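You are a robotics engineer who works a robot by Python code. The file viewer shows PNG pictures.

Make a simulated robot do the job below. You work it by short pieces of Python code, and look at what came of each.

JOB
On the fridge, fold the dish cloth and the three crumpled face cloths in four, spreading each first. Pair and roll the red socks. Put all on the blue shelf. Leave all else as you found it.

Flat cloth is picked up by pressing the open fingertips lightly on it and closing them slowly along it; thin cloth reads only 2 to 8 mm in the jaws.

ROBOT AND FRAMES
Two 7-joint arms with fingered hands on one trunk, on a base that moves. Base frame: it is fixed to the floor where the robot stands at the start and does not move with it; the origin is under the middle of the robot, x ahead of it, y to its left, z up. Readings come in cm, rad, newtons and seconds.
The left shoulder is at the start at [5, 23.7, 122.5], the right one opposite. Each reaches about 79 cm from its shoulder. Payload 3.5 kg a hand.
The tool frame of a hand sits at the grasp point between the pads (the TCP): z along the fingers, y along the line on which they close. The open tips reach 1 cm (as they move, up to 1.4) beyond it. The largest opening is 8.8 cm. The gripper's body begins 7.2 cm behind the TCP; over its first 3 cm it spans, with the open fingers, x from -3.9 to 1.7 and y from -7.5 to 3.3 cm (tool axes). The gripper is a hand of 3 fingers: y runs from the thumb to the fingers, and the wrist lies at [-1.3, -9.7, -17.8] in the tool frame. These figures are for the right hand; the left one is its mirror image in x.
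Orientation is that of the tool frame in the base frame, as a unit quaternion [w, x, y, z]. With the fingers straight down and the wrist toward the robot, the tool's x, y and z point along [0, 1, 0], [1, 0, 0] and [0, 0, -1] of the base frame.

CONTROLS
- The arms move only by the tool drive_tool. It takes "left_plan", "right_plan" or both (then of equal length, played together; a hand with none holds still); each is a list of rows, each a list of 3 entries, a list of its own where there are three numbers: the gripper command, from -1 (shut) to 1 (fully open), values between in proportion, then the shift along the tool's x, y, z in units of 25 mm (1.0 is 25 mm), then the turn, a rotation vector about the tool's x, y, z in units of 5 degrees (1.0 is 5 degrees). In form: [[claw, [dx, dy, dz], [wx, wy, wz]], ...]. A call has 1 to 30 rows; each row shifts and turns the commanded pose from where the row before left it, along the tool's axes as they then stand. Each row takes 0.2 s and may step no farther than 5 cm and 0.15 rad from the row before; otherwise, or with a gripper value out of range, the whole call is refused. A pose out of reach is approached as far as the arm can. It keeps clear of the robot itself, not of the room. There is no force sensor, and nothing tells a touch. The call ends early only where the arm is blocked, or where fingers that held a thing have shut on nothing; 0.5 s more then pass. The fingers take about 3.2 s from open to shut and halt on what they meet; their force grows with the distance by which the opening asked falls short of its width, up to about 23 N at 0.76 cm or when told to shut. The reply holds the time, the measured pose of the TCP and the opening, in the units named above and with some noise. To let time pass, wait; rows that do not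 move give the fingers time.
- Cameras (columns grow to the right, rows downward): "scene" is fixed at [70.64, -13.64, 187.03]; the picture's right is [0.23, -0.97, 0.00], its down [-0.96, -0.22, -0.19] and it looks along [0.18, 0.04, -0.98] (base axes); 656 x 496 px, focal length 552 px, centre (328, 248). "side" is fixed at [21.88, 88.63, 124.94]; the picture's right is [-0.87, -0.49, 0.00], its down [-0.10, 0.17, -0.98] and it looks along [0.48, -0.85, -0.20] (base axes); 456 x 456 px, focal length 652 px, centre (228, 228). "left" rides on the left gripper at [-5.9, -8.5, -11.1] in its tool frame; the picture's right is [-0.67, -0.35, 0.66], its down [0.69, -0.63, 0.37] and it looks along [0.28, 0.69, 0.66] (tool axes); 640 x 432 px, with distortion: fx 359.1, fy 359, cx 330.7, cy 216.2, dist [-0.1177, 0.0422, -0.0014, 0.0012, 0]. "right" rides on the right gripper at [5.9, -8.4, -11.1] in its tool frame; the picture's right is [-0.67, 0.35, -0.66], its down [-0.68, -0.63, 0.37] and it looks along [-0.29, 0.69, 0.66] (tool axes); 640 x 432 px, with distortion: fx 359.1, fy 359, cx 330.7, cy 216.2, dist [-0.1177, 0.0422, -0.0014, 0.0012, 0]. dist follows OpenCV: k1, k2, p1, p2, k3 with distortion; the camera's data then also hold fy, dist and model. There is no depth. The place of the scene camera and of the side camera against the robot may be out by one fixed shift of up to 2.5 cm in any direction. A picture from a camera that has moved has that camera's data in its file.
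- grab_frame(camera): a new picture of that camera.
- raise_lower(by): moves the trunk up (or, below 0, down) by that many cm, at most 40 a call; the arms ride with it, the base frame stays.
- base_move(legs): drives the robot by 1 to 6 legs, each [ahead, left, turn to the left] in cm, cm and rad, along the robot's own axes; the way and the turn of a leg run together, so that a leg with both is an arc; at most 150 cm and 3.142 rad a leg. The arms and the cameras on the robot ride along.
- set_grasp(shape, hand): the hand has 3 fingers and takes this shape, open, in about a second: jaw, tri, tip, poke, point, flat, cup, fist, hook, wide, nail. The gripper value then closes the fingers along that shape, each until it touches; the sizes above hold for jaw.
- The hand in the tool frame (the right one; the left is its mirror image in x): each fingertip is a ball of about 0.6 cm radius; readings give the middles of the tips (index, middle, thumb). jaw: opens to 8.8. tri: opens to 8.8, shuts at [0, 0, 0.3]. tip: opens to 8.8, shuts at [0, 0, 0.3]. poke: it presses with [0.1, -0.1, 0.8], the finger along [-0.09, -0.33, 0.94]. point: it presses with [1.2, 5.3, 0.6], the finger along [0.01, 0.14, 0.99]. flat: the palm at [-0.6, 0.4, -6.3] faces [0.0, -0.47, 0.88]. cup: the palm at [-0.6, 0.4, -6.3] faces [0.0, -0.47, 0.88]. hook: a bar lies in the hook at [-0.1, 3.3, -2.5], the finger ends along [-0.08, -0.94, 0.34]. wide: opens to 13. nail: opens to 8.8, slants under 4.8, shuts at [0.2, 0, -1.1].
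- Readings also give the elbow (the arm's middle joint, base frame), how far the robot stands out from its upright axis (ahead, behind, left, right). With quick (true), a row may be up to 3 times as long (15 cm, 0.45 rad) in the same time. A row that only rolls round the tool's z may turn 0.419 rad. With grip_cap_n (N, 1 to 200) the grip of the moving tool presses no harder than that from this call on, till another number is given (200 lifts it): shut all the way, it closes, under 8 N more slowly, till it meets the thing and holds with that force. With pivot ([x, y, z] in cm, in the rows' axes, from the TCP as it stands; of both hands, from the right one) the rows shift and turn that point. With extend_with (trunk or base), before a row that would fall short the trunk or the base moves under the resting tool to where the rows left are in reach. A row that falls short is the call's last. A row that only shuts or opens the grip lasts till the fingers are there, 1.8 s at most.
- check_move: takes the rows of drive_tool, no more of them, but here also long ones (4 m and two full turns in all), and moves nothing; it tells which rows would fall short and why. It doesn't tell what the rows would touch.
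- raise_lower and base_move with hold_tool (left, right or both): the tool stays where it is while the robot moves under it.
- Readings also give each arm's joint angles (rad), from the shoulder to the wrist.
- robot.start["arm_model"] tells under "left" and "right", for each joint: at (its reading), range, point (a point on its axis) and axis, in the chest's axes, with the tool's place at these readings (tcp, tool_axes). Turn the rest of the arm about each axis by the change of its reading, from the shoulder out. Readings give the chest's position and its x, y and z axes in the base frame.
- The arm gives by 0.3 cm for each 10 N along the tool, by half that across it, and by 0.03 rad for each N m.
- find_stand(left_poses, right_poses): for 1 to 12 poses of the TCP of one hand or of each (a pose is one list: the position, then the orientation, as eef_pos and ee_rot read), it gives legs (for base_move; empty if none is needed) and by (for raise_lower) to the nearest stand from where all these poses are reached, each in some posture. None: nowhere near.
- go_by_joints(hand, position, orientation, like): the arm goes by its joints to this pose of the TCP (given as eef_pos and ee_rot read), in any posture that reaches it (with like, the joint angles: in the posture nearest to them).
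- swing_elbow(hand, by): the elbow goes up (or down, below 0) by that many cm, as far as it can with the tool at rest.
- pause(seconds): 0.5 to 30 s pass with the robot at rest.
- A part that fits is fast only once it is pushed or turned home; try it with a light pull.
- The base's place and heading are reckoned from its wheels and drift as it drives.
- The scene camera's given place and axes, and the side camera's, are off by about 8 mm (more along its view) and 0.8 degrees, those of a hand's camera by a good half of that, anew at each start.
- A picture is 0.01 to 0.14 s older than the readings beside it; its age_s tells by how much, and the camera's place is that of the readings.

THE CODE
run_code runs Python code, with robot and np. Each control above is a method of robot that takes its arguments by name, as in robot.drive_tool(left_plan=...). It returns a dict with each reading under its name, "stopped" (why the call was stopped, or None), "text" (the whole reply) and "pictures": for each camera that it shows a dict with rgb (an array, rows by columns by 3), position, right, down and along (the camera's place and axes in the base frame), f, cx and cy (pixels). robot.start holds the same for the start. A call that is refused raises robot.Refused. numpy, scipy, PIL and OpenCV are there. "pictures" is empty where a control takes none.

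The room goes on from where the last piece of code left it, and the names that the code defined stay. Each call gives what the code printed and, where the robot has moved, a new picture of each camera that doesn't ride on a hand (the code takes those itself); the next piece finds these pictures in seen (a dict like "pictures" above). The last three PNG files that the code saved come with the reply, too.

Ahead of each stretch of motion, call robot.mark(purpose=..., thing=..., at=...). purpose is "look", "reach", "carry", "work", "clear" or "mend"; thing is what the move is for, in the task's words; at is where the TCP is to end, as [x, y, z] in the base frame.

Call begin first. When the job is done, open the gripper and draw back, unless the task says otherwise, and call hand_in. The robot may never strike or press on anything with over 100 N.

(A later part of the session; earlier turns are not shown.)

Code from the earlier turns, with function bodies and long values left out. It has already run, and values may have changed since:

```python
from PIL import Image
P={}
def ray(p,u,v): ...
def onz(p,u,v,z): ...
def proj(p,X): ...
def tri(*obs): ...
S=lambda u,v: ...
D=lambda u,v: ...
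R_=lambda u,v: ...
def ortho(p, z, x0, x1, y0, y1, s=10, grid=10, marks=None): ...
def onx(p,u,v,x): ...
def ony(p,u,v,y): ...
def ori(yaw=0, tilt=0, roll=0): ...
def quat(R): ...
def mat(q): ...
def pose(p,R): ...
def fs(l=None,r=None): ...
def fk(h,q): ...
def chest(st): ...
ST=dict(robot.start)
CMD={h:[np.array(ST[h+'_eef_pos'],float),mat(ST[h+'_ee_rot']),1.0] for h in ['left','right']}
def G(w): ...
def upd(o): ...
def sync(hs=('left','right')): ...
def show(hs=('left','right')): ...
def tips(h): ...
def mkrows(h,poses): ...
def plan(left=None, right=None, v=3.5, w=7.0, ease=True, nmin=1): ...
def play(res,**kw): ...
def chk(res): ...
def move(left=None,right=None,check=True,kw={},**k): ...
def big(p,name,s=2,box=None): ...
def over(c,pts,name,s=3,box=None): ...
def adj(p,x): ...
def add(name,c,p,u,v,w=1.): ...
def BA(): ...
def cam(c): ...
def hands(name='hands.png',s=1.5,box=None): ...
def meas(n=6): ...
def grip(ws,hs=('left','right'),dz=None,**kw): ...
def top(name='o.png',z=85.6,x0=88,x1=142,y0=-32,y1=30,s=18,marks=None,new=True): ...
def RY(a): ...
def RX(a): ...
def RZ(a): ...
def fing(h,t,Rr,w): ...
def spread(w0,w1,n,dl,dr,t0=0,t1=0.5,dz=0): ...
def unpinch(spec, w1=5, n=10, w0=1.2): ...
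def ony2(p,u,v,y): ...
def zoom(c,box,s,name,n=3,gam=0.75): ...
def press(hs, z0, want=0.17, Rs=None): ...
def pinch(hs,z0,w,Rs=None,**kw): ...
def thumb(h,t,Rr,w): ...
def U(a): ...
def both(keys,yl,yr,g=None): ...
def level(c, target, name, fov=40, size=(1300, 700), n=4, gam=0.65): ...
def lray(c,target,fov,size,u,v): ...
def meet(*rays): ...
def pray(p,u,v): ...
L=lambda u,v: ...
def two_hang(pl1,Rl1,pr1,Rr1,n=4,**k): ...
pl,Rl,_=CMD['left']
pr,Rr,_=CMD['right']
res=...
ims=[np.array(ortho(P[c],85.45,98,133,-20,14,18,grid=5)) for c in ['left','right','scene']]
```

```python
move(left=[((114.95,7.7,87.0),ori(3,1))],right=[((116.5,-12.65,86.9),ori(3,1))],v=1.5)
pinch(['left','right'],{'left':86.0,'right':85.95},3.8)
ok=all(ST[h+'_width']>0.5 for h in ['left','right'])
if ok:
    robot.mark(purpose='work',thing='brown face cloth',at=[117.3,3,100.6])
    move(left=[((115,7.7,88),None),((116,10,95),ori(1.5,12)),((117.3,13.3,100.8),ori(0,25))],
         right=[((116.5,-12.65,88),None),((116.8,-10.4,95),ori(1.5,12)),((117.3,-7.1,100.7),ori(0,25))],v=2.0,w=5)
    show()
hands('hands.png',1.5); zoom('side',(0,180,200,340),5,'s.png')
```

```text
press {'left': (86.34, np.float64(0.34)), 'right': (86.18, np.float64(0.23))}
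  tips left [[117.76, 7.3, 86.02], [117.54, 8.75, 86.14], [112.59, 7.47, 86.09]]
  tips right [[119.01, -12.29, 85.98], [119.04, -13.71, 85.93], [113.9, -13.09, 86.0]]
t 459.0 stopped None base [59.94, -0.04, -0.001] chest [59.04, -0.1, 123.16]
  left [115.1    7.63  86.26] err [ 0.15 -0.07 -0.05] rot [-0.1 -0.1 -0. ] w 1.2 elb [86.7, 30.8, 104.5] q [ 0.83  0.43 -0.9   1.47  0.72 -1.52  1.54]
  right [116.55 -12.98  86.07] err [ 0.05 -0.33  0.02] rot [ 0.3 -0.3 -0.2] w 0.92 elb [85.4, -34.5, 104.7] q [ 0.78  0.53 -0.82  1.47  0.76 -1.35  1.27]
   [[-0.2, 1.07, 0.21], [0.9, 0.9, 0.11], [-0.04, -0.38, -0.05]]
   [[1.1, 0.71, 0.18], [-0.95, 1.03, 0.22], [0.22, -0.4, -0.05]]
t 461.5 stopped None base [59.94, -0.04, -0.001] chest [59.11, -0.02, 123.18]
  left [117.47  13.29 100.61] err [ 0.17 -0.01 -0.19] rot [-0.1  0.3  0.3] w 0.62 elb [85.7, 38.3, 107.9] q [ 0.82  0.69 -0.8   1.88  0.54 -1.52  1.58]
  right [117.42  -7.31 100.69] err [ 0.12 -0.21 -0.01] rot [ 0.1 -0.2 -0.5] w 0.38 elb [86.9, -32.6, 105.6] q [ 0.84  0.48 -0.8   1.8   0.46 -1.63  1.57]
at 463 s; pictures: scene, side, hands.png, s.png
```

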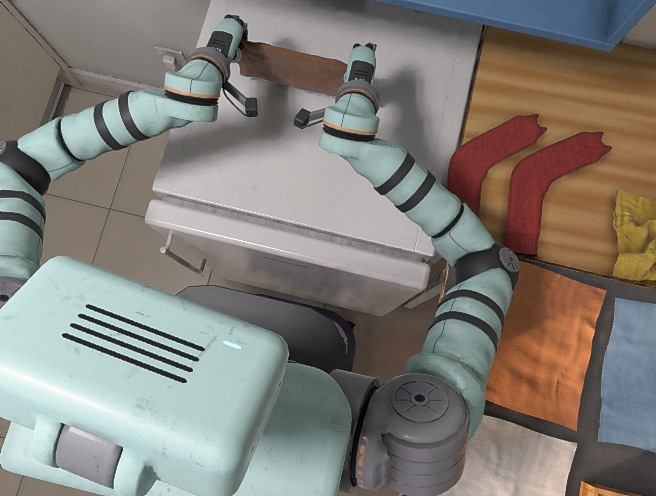

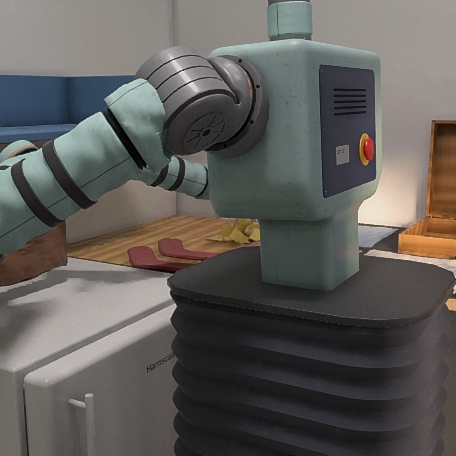

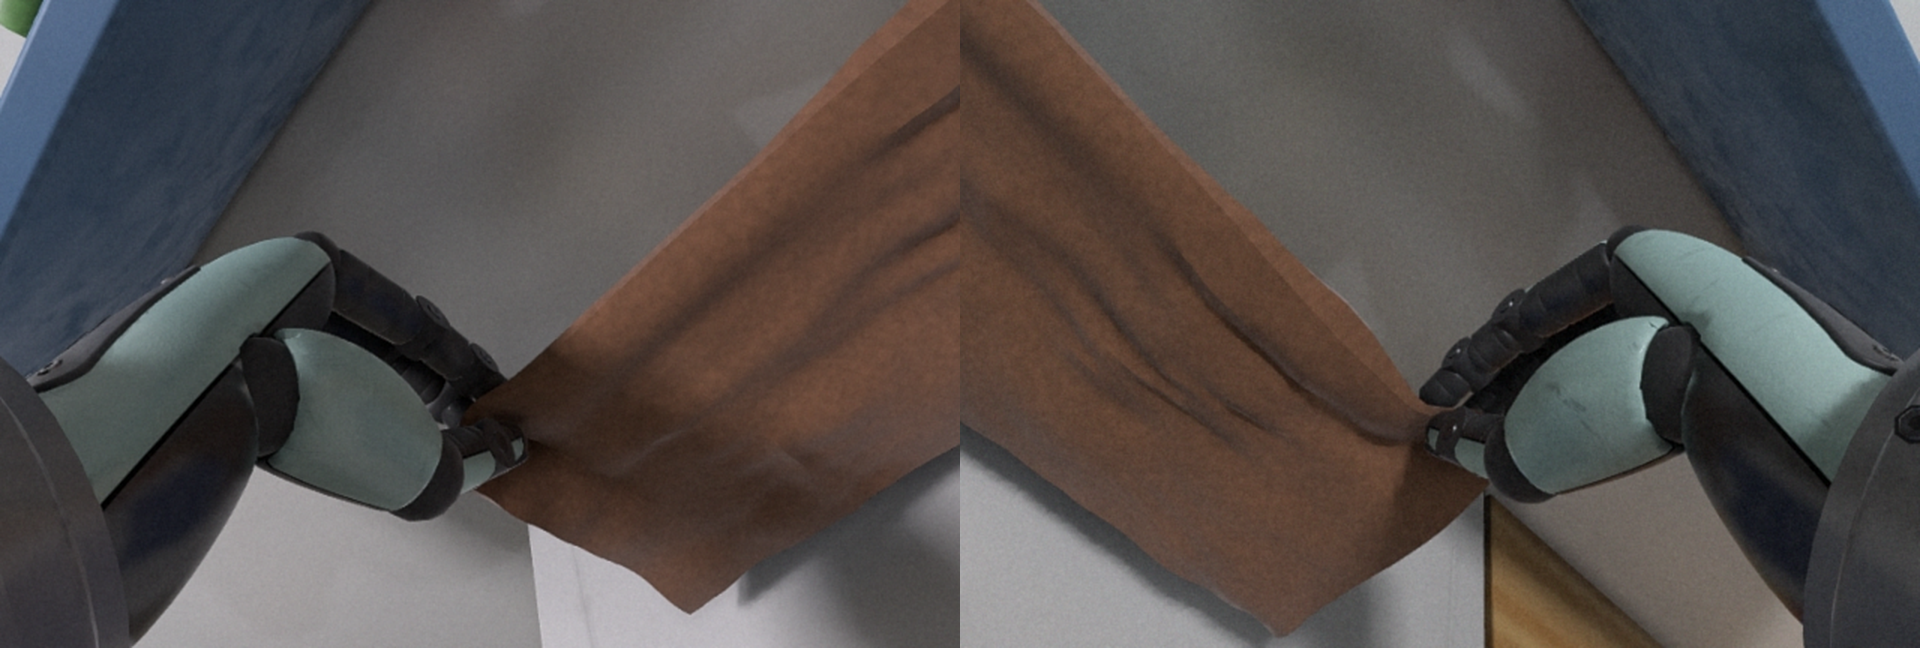

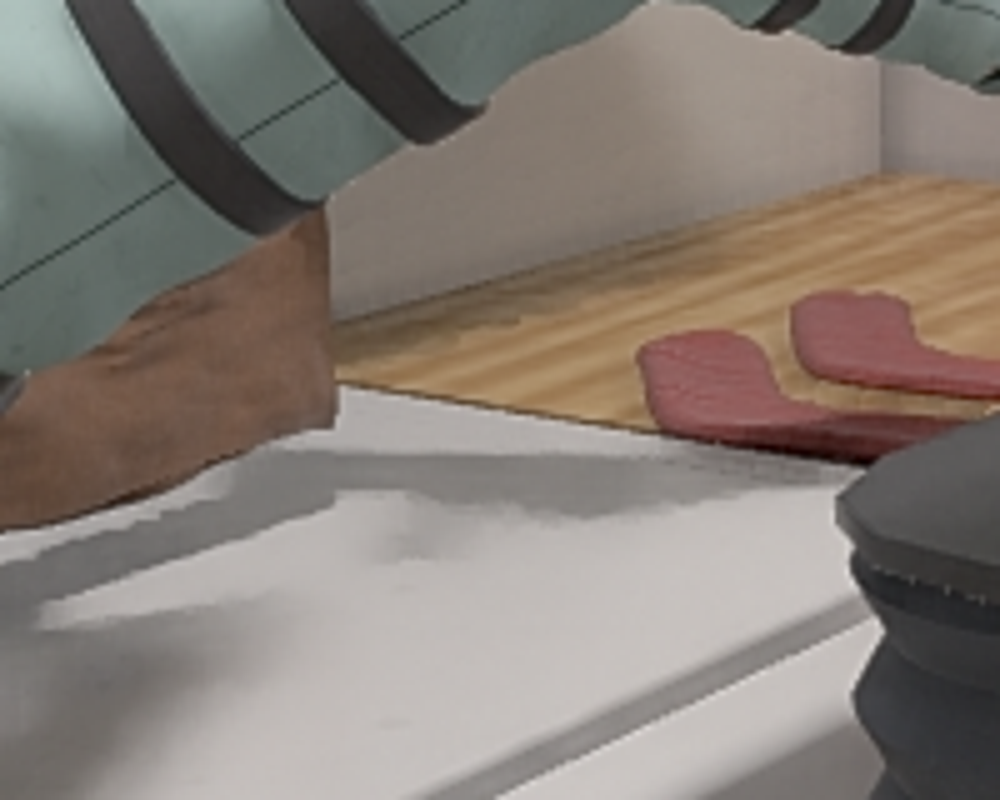

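```python
cam('scene')
print(meet(pray(P['right'],214.7,424.7),pray(P['side'],67,265.4)))
print(meet(pray(P['left'],460,408.7),pray(P['scene'],241,75)))
for u,v in [(0,286),(20,282),(40,274)]:
    c,d=pray(P['side'],u,v); print([ (c+d*(x-c[0])/d[0]).round(1).tolist() for x in (115.5,116.5,117.5)])
zoom('scene',(220,20,380,120),7,'z.png')
```

```text
(array([117.39, -10.68,  89.02]), [0.01, 0.01])
(array([117.5 ,  15.1 ,  89.27]), [0.06, 0.06])
[[115.5, 9.0, 90.0], [116.5, 8.1, 89.6], [117.5, 7.2, 89.3]]
[[115.5, 4.2, 89.5], [116.5, 3.2, 89.1], [117.5, 2.3, 88.8]]
[[115.5, -1.0, 89.8], [116.5, -2.0, 89.4], [117.5, -3.0, 89.0]]
at 464 s; pictures: z.png
```

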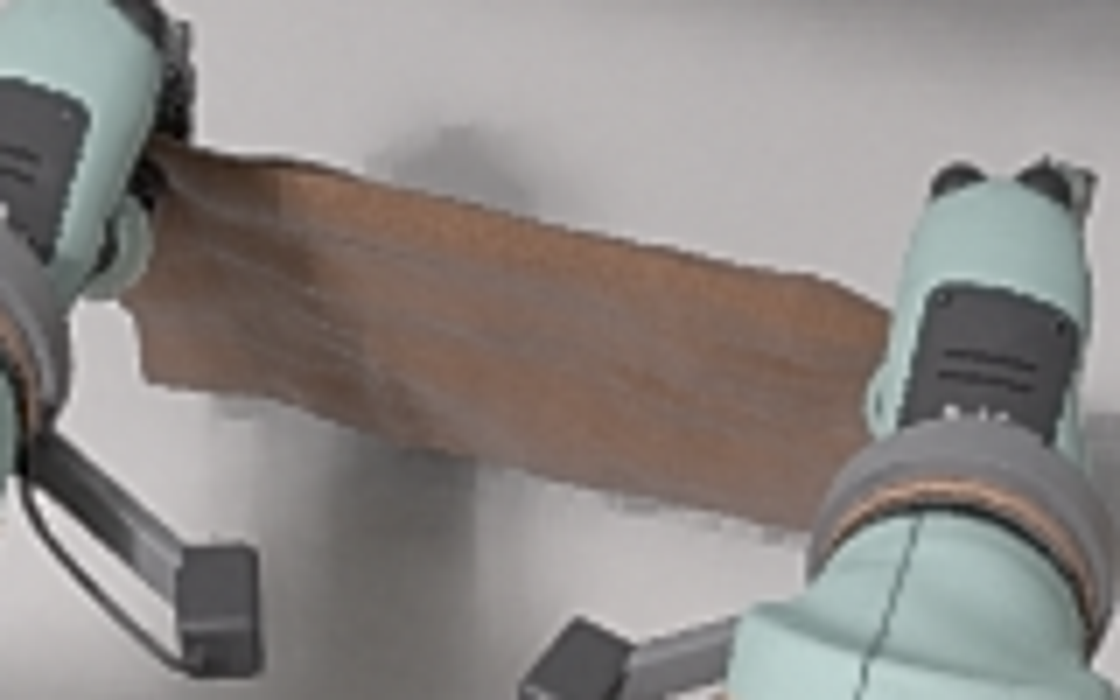

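```python
robot.mark(purpose='work',thing='brown face cloth',at=[101.5,3,86.9])
move(**both([(117,0,97.6,26),(114.5,0,96.4,28),(111,0,95.4,30),(107.5,0,93.4,32),(104,0,90.2,34),(102.2,0,87.9,35),(101.5,0,87.05,35)],13.3,-7.1),v=1.8,w=5)
show()
robot.mark(purpose='clear',thing='brown face cloth',at=[98,3,90])
def letgo(hs=('left','right')):
    res={}
    for h in hs:
        p,Rr,g=CMD[h]
        res[h]=[(p+np.array([-0.1,0,0.15]),Rr,G(1.6)),(p+np.array([-0.3,0,0.4]),Rr,G(2.2)),(p+np.array([-1.0,0,0.5]),Rr,G(2.2)),(p+np.array([-2.2,0,0.7]),ori(0,32),G(2.2)),(p+np.array([-3.2,0,1.6]),ori(0,26),G(2.2)),(p+np.array([-3.6,0,3.0]),ori(0,20),G(2.2))]
    if chk(res): play(res)
top('o0.png')
letgo(); show()
hands('hands.png',1.5); top()
```

```text
t 467.3 stopped None base [59.94, -0.04, -0.001] chest [58.91, -0.03, 123.17]
  left [101.57  13.26  86.9 ] err [ 0.07 -0.04 -0.15] rot [ 0.2  0.5 -0. ] w 0.6 elb [72.7, 40.9, 99.8] q [ 0.33  0.7  -1.1   2.08 -0.28 -1.48  1.93]
  right [101.51  -7.22  86.86] err [ 0.01 -0.12 -0.09] rot [ 0.1  0.2 -0.1] w 0.36 elb [74.3, -35.8, 97.5] q [ 0.39  0.51 -1.16  1.98 -0.27 -1.59  1.92]
t 469.0 stopped None base [59.94, -0.04, -0.001] chest [58.94, -0.02, 123.19]
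  left [98.09 13.27 89.88] err [ 0.19 -0.03 -0.17] rot [-0.1  0.3  0.3] w 2.08 elb [72.0, 40.7, 99.5] q [ 0.29  0.69 -0.94  2.3   0.19 -1.72  1.73]
  right [97.95 -7.28 89.89] err [ 0.05 -0.18 -0.06] rot [ 0.3  0.3 -0.1] w 2.14 elb [73.0, -34.7, 96.5] q [ 0.33  0.46 -0.99  2.21  0.15 -1.83  1.71]
at 469 s; pictures: scene, side, o0.png, hands.png, o.png
```

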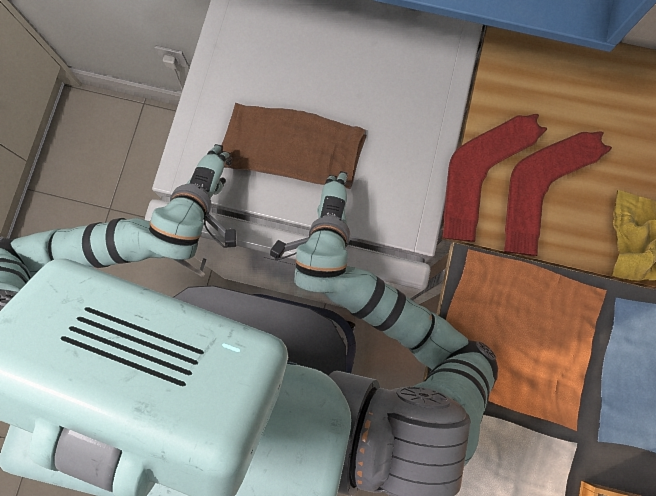

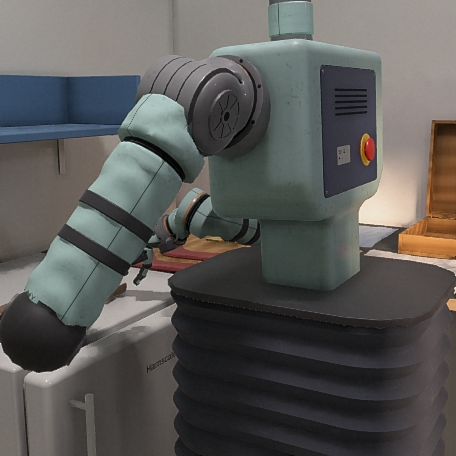

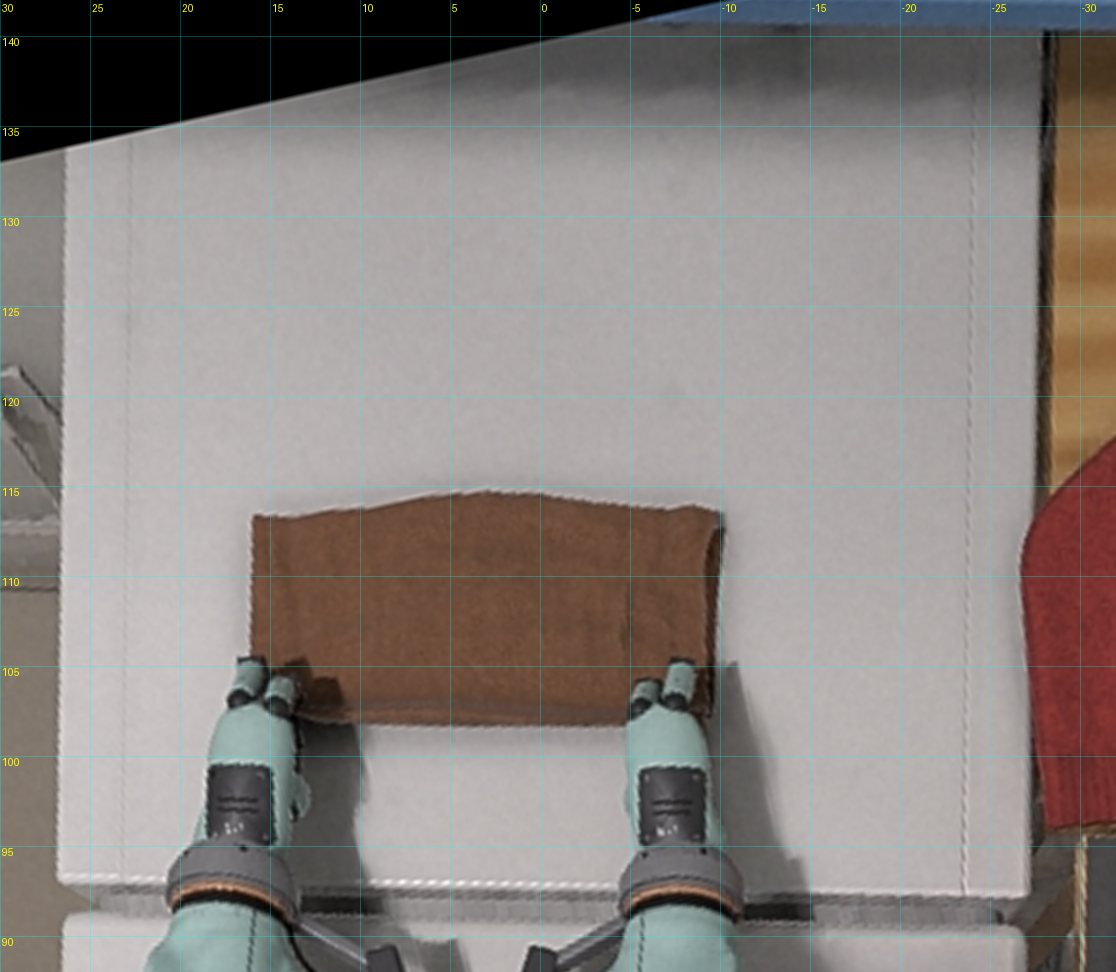

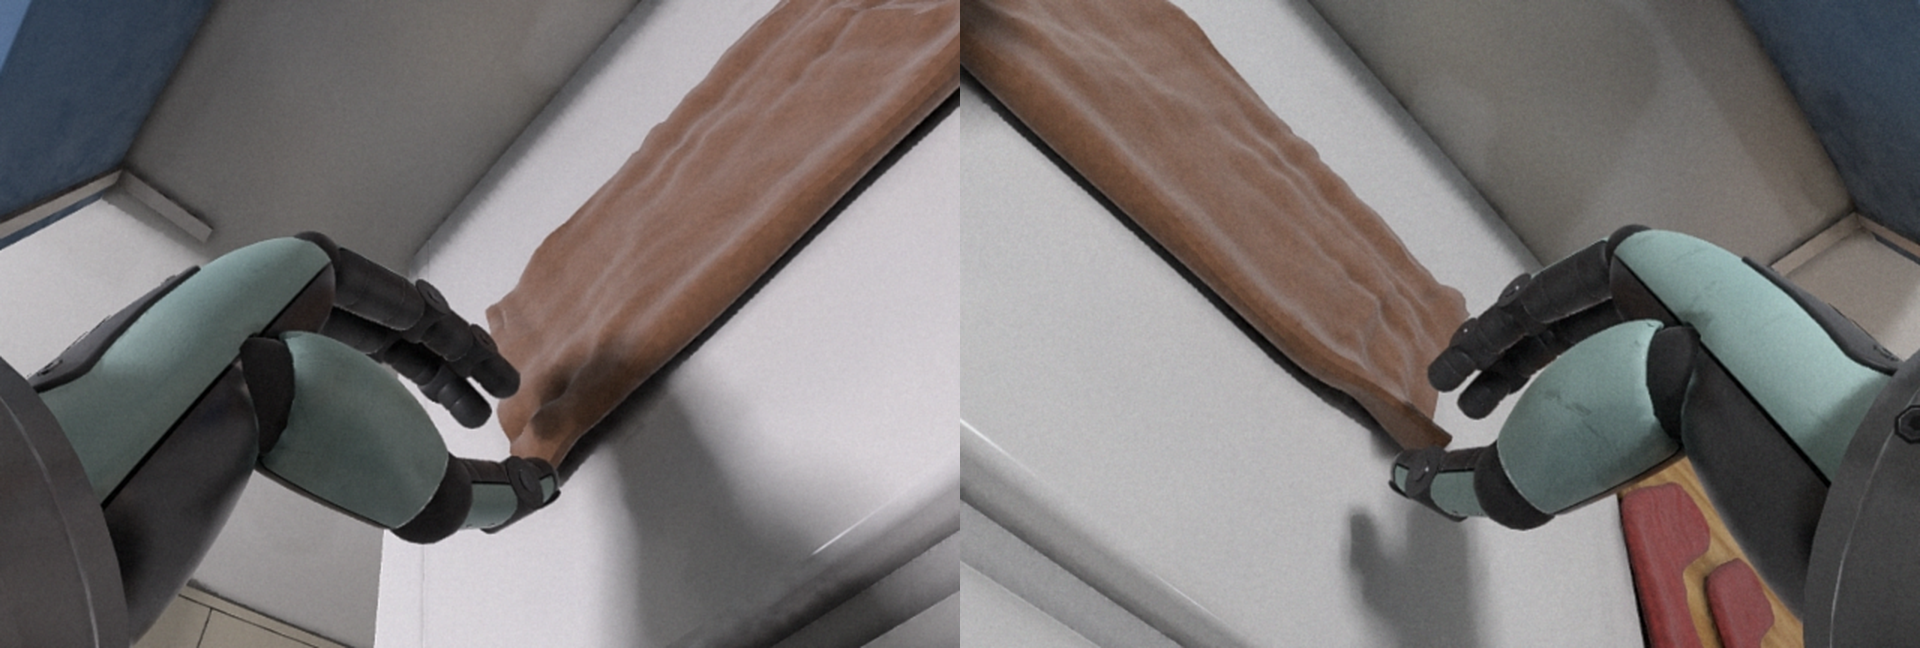

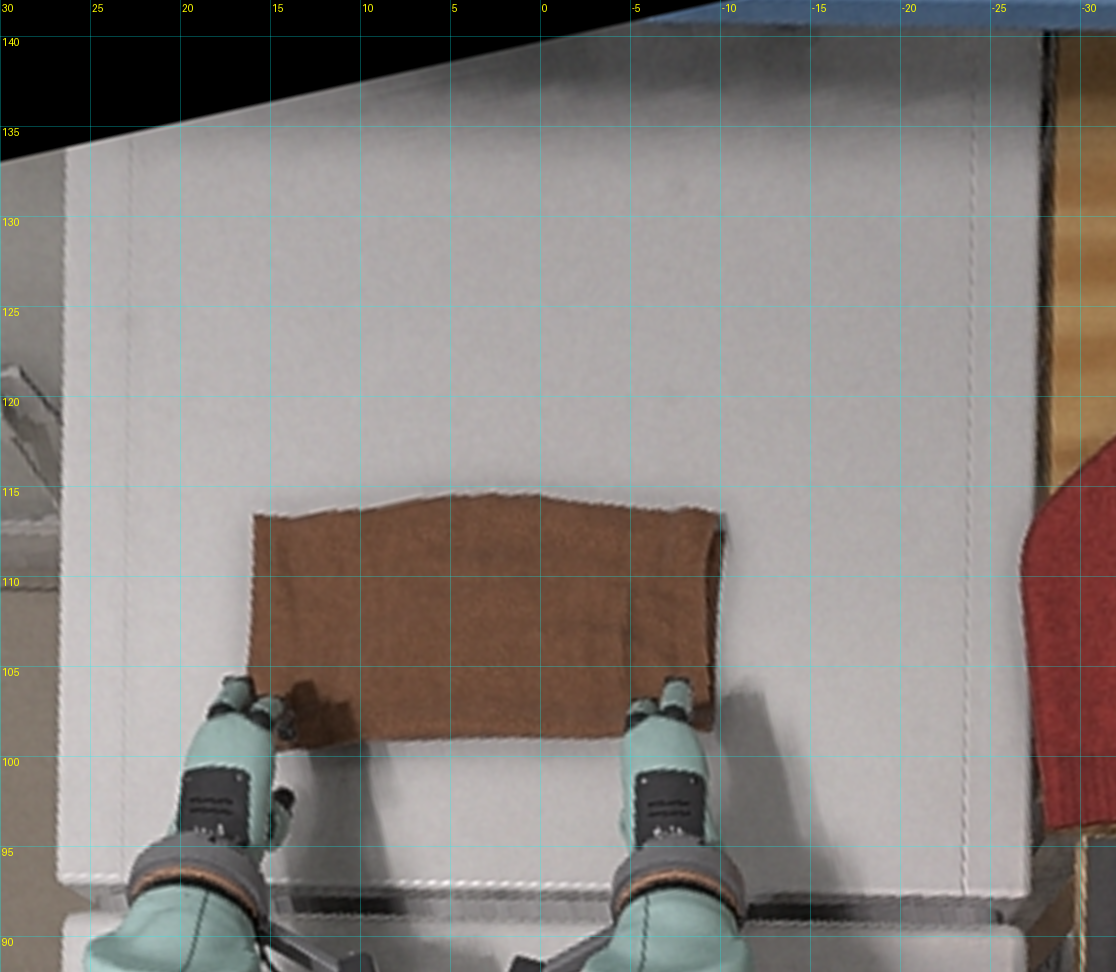

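```python
robot.mark(purpose='reach',thing='brown face cloth',at=[107.2,7.5,86.4])
move(left=[((102,11,92),ori(-35,8),G(3.5)),((107.2,7.5,89),ori(-85,0.8),G(3.5)),((107.2,7.5,87.4),ori(-90,0.8))],
     right=[((101,-13,95),ori(0,10)),((104,-26,99),ori(-5,5)),((104,-28,99),ori(-5,5))],v=3,w=7)
dz=press(['left'],86.45,want=0.14)
z=CMD['left'][0][2]+dz['left']
robot.mark(purpose='work',thing='brown face cloth',at=[102,22.2,86.4])
move(left=[((102,22.2,z),None)],v=2.2)
show(); top(y0=-10,y1=40,x1=125,s=22); big(cam('left'),'l.png',2)
```

```text
press {'left': (86.65, np.float64(0.2))}
  tips left [[106.9, 5.18, 86.34], [108.29, 5.16, 86.42], [107.44, 9.78, 86.28]]
t 476.5 stopped None base [59.94, -0.04, -0.001] chest [58.97, -0.08, 123.24]
  left [102.13  22.15  86.64] err [ 0.13 -0.05 -0.01] rot [0.1 0.1 0.3] w 3.46 elb [81.0, 47.3, 114.7] q [ 0.81  1.11 -1.11  1.65  2.18 -1.03 -0.91]
  right [103.94 -28.21  98.84] err [-0.06 -0.21 -0.16] rot [ 0.1  0.1 -0.3] w 2.14 elb [72.6, -44.7, 103.1] q [ 0.3   0.8  -0.18  2.25  1.08 -1.9   1.34]
at 476 s; pictures: scene, side, o.png, l.png
```

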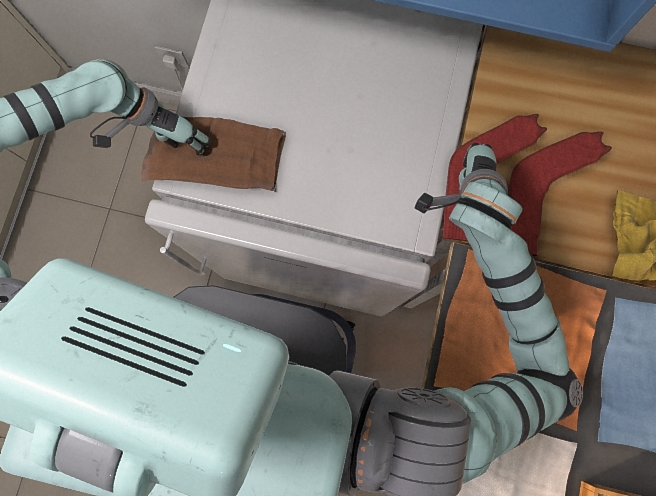

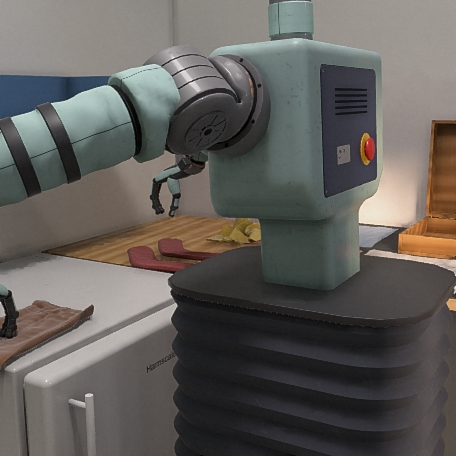

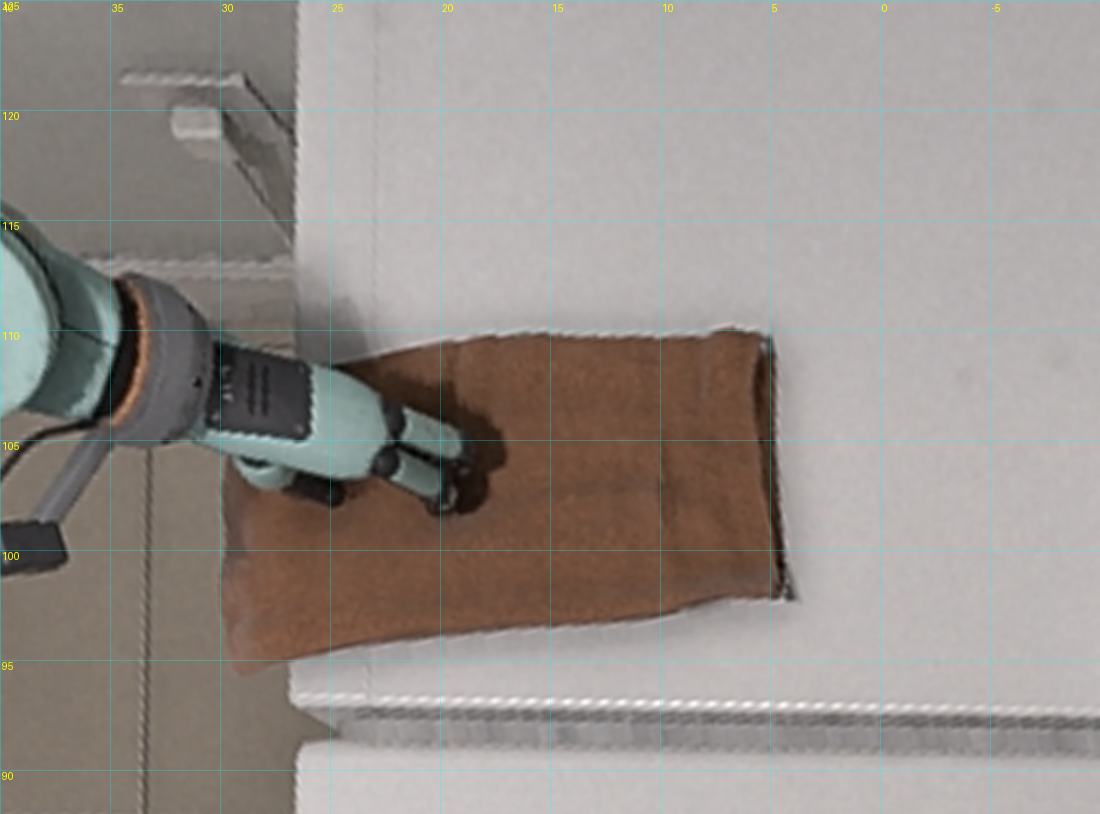

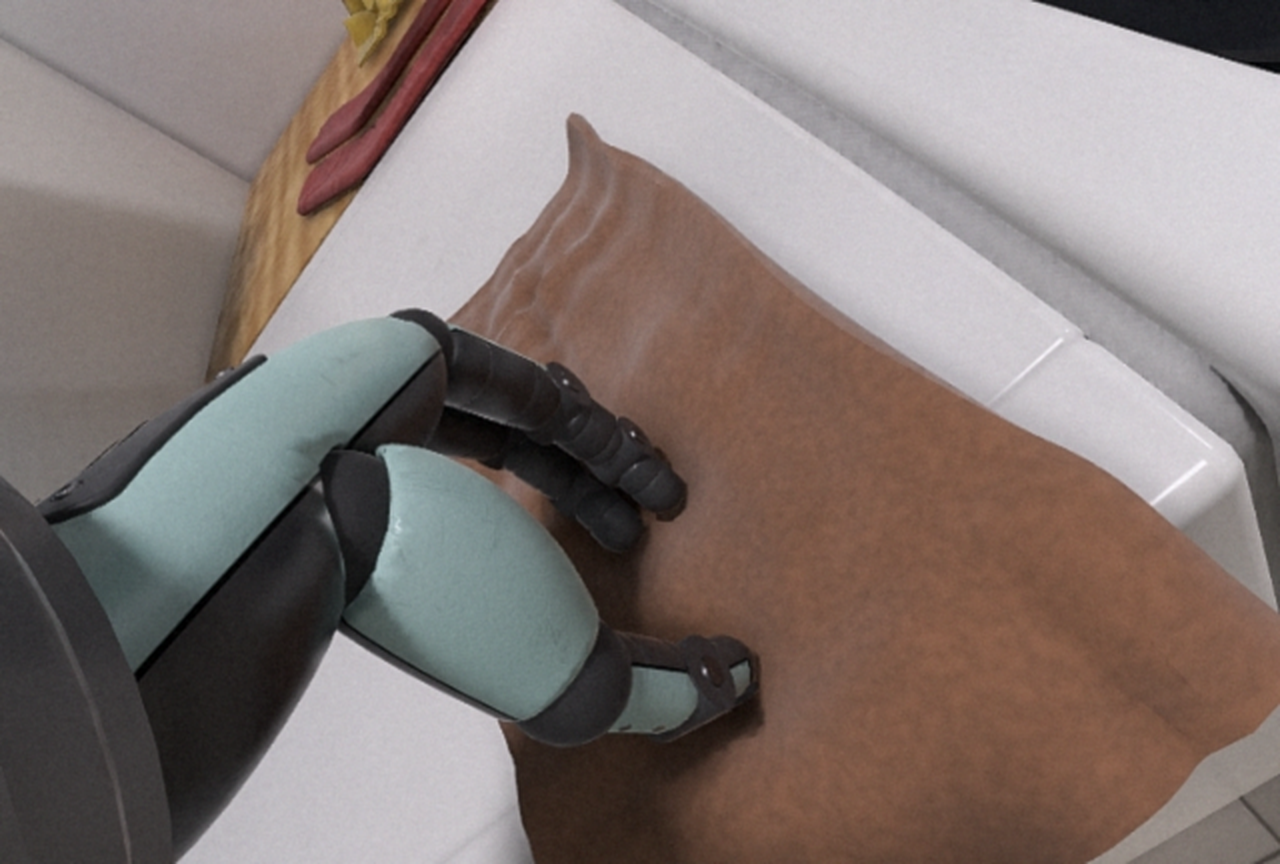

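```python
robot.mark(purpose='reach',thing='brown face cloth',at=[101.5,32,85])
move(left=[((102,22.5,89.5),ori(-88,2)),((101.6,28,91),ori(-84,25),G(5)),((101.3,33.3,88.5),ori(-82,46),G(5)),thumb('left',(101.2,34.5,82.8),ori(-79,52),5)],v=3,w=7)
show(['left']); print(tips('left'))
level('left',(101.5,28,85),'l.png',fov=65,size=(1400,800)); top(y0=-10,y1=40,x1=125,s=22); c1=P['left']['position']; print(c1)
```

```text
t 479.0 stopped None base [59.93, -0.04, -0.001] chest [58.96, -0.03, 123.22]
  left [101.64  32.72  85.18] err [ 0.1  -0.01 -0.17] rot [-0.1  0.   0.3] w 4.92 elb [75.9, 40.1, 100.8] q [ 0.39  0.59  0.12  0.71  2.85 -2.25 -1.13]
[[101.51  30.67  87.34]
 [103.14  30.81  87.43]
 [101.25  34.42  82.46]]
[92.85 45.37 85.43]
at 479 s; pictures: scene, side, l.png, o.png
```

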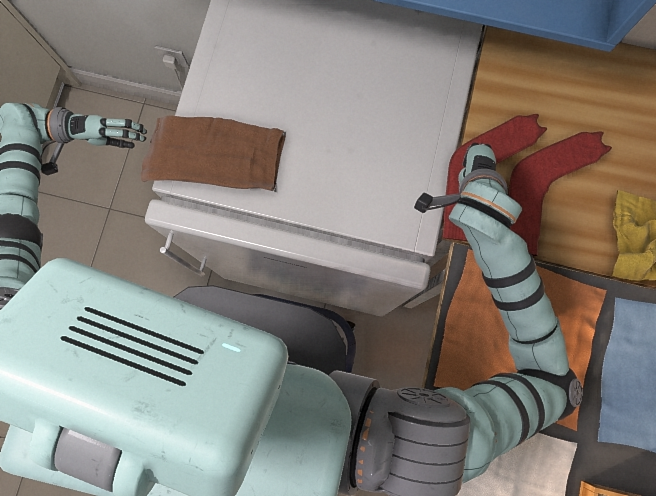

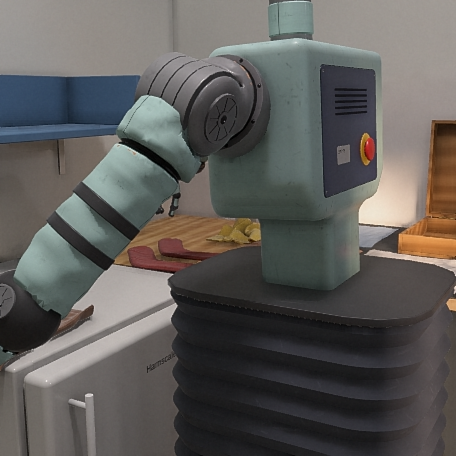

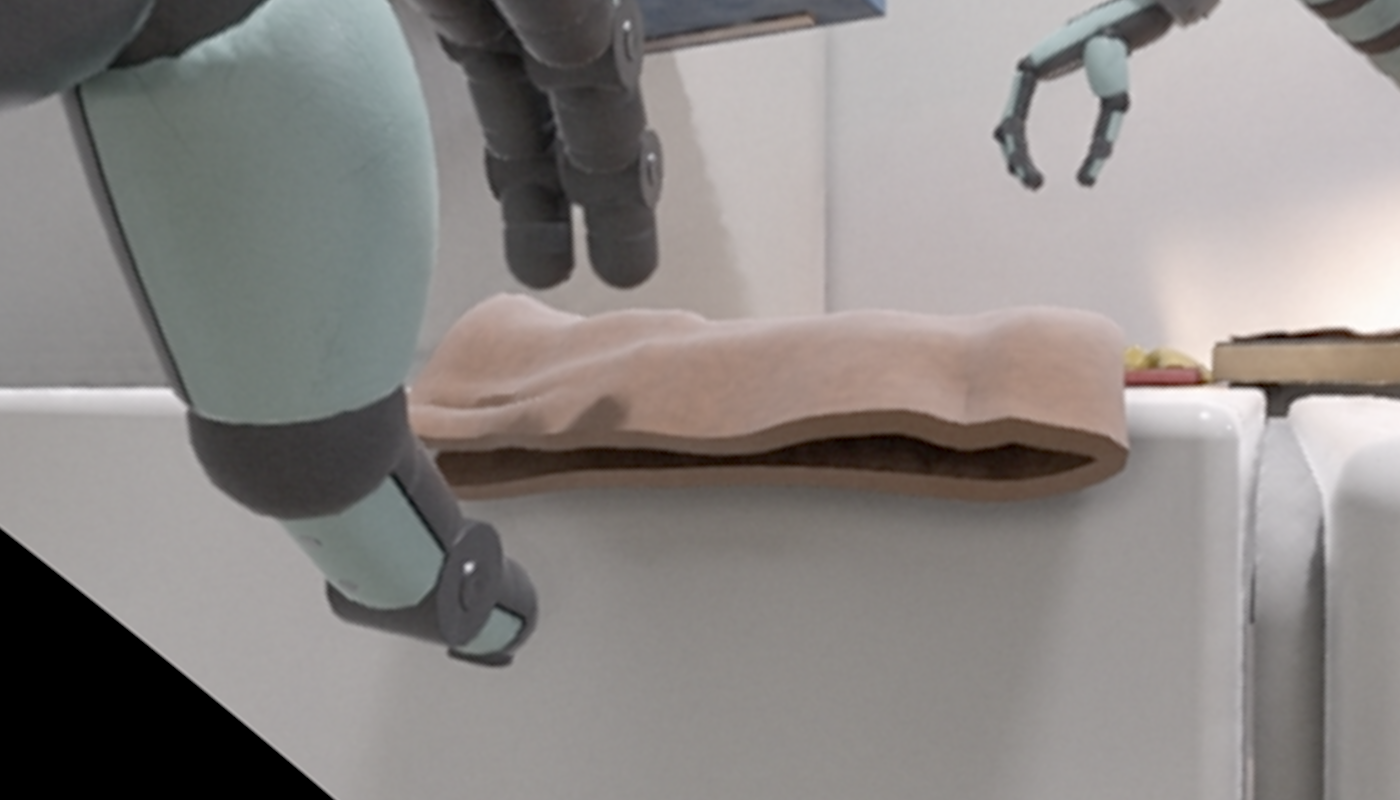

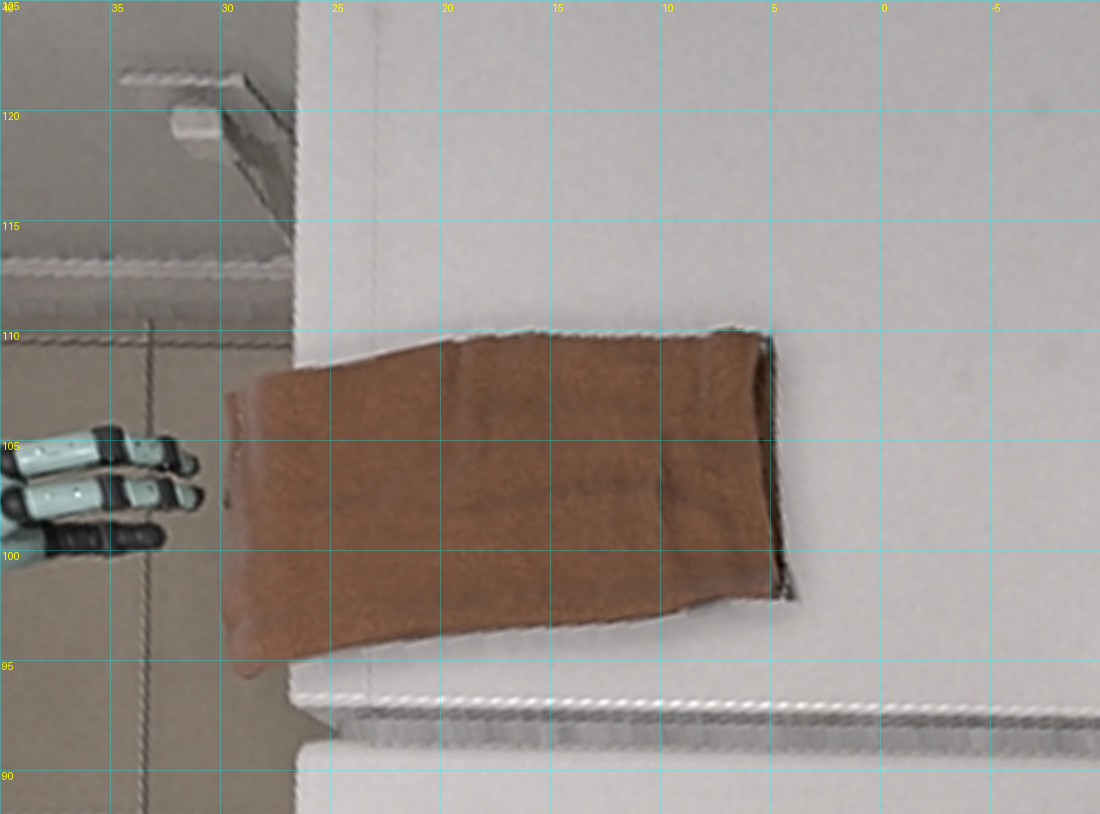

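```python
Rc=ori(-83,56)
app=[thumb('left',(101.4,31,82.7),ori(-81,55),5),thumb('left',(101.6,28.5,83.0),Rc,5),thumb('left',(101.6,28.2,84.4),Rc,5)]
flip=[((101.8,27.4,86.4),Rc),((102,25.8,90.2),ori(-83,42)),((102.6,22,94),ori(-83,16)),((103.2,17,95.3),ori(-83,-12)),((103.8,12,93.6),ori(-83,-34)),((104.3,8.6,90.5),ori(-83,-43)),((104.6,7.2,87.6),ori(-83,-46))]
res=plan(left=app+flip,v=2,w=6); print(len(res['left']),chk(res))
```

```text
25 True
at 479 s; pictures: scene, side
```

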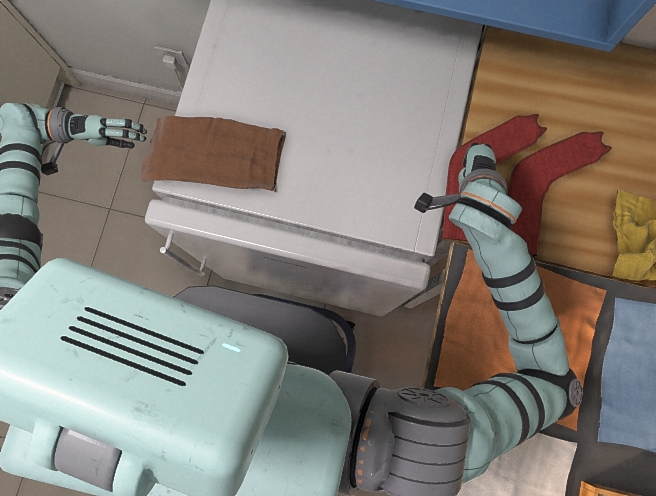

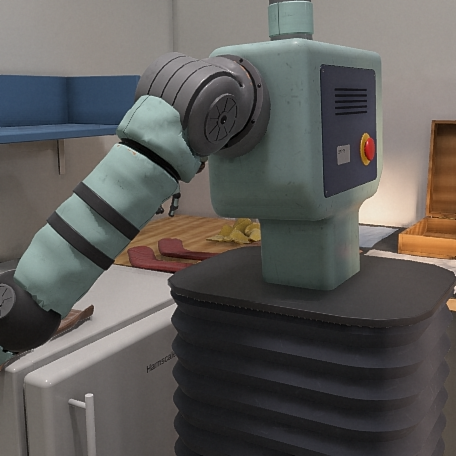

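```python
move(left=app,v=1.3,w=4)
res={'left':[thumb('left',(101.6,28.15,84.4+0.7*min(1,i/6)),Rc,w) for i,w in enumerate(np.arange(4.5,1.1,-0.55))]}
p,Rr,g=res['left'][-1]; res['left']+=[(p,Rr,-1),(p,Rr,-1)]
play(res,grip_cap_n=8); show(['left']); print(tips('left'))
level('left',(101.5,28,85.5),'l.png',fov=70,size=(1400,800)); top(y0=-10,y1=40,x1=125,s=22)
```

```text
t 484.3 stopped None base [59.93, -0.04, -0.001] chest [58.94, -0.06, 123.18]
  left [101.79  27.68  86.17] err [ 0.12  0.08 -0.03] rot [-0.1  0.2  0.2] w 0.0 elb [76.0, 37.0, 98.9] q [ 0.39  0.47  0.22  0.83  2.78 -2.3  -1.01]
[[101.32  27.05  86.38]
 [102.93  27.05  86.22]
 [101.75  27.91  85.14]]
at 484 s; pictures: scene, side, l.png, o.png
```

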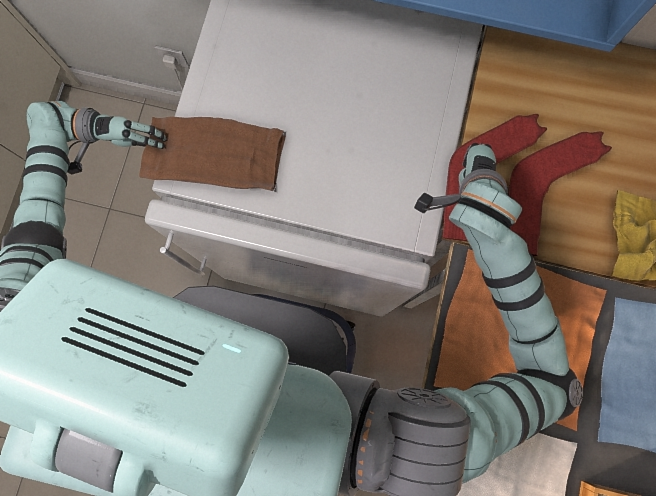

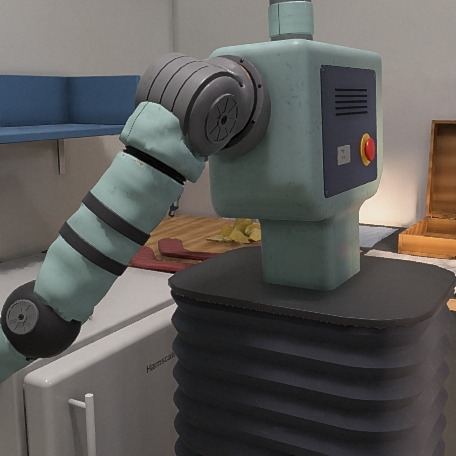

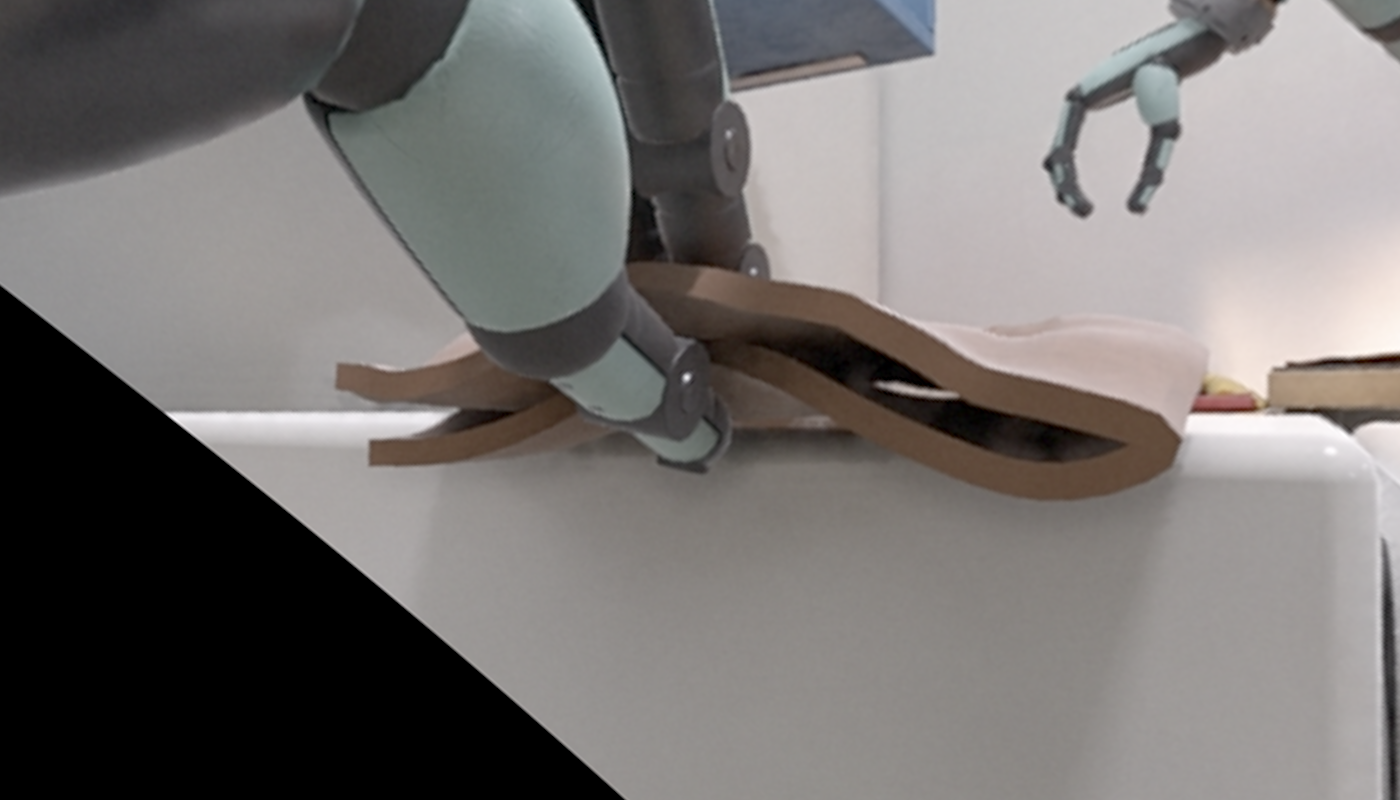

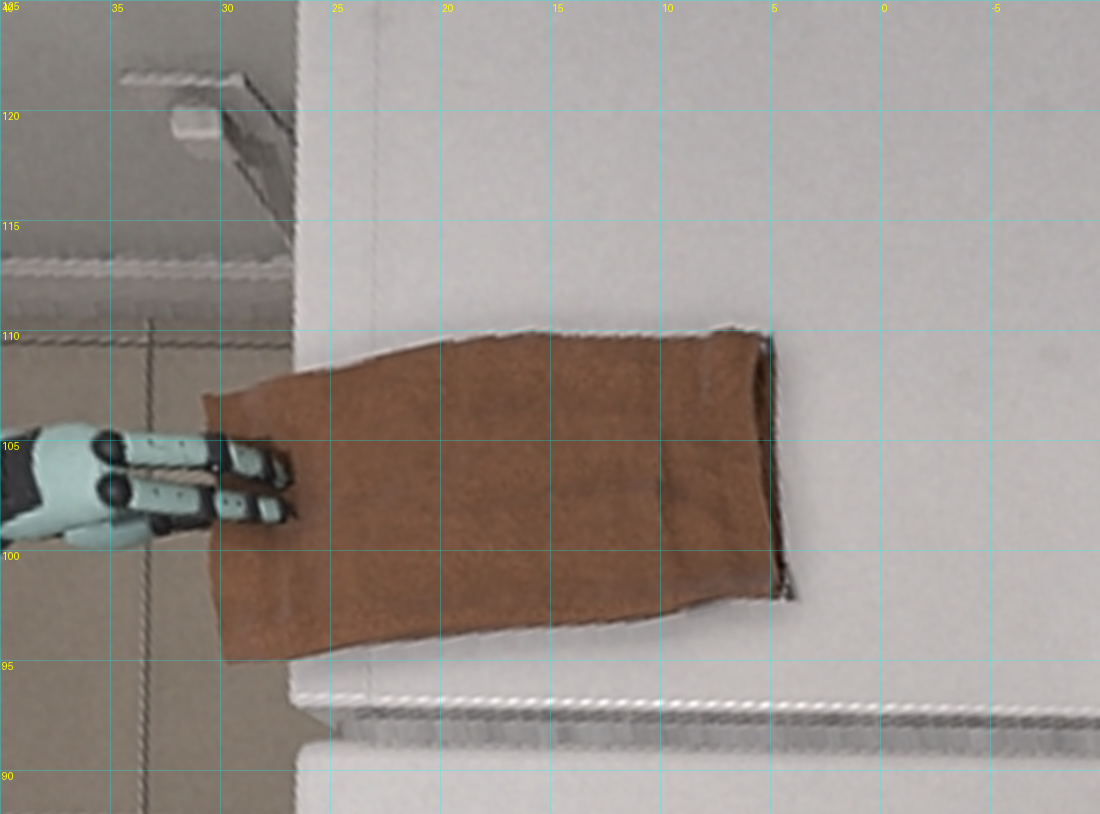

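```python
robot.mark(purpose='work',thing='brown face cloth',at=[104.6,7.7,87.6])
move(left=flip[1:5]+[((104.3,9.0,90.8),ori(-83,-43))],v=2,w=6)
show(['left'])
zoom('side',(0,230,170,380),6,'s.png',n=4); top(y0=-10,y1=40,x1=125,s=22)
p=cam('left'); big(p,'l.png',2)
```

```text
t 488.5 stopped None base [59.94, -0.04, -0.001] chest [59.05, -0.21, 123.24]
  left [104.55   8.9   90.7 ] err [ 0.25 -0.1  -0.1 ] rot [0.1 0.3 0.1] w 0.0 elb [89.8, 27.5, 107.7] q [ 0.99  0.35 -0.88  1.44  1.74 -2.31  0.43]
at 489 s; pictures: scene, side, s.png, o.png, l.png
```

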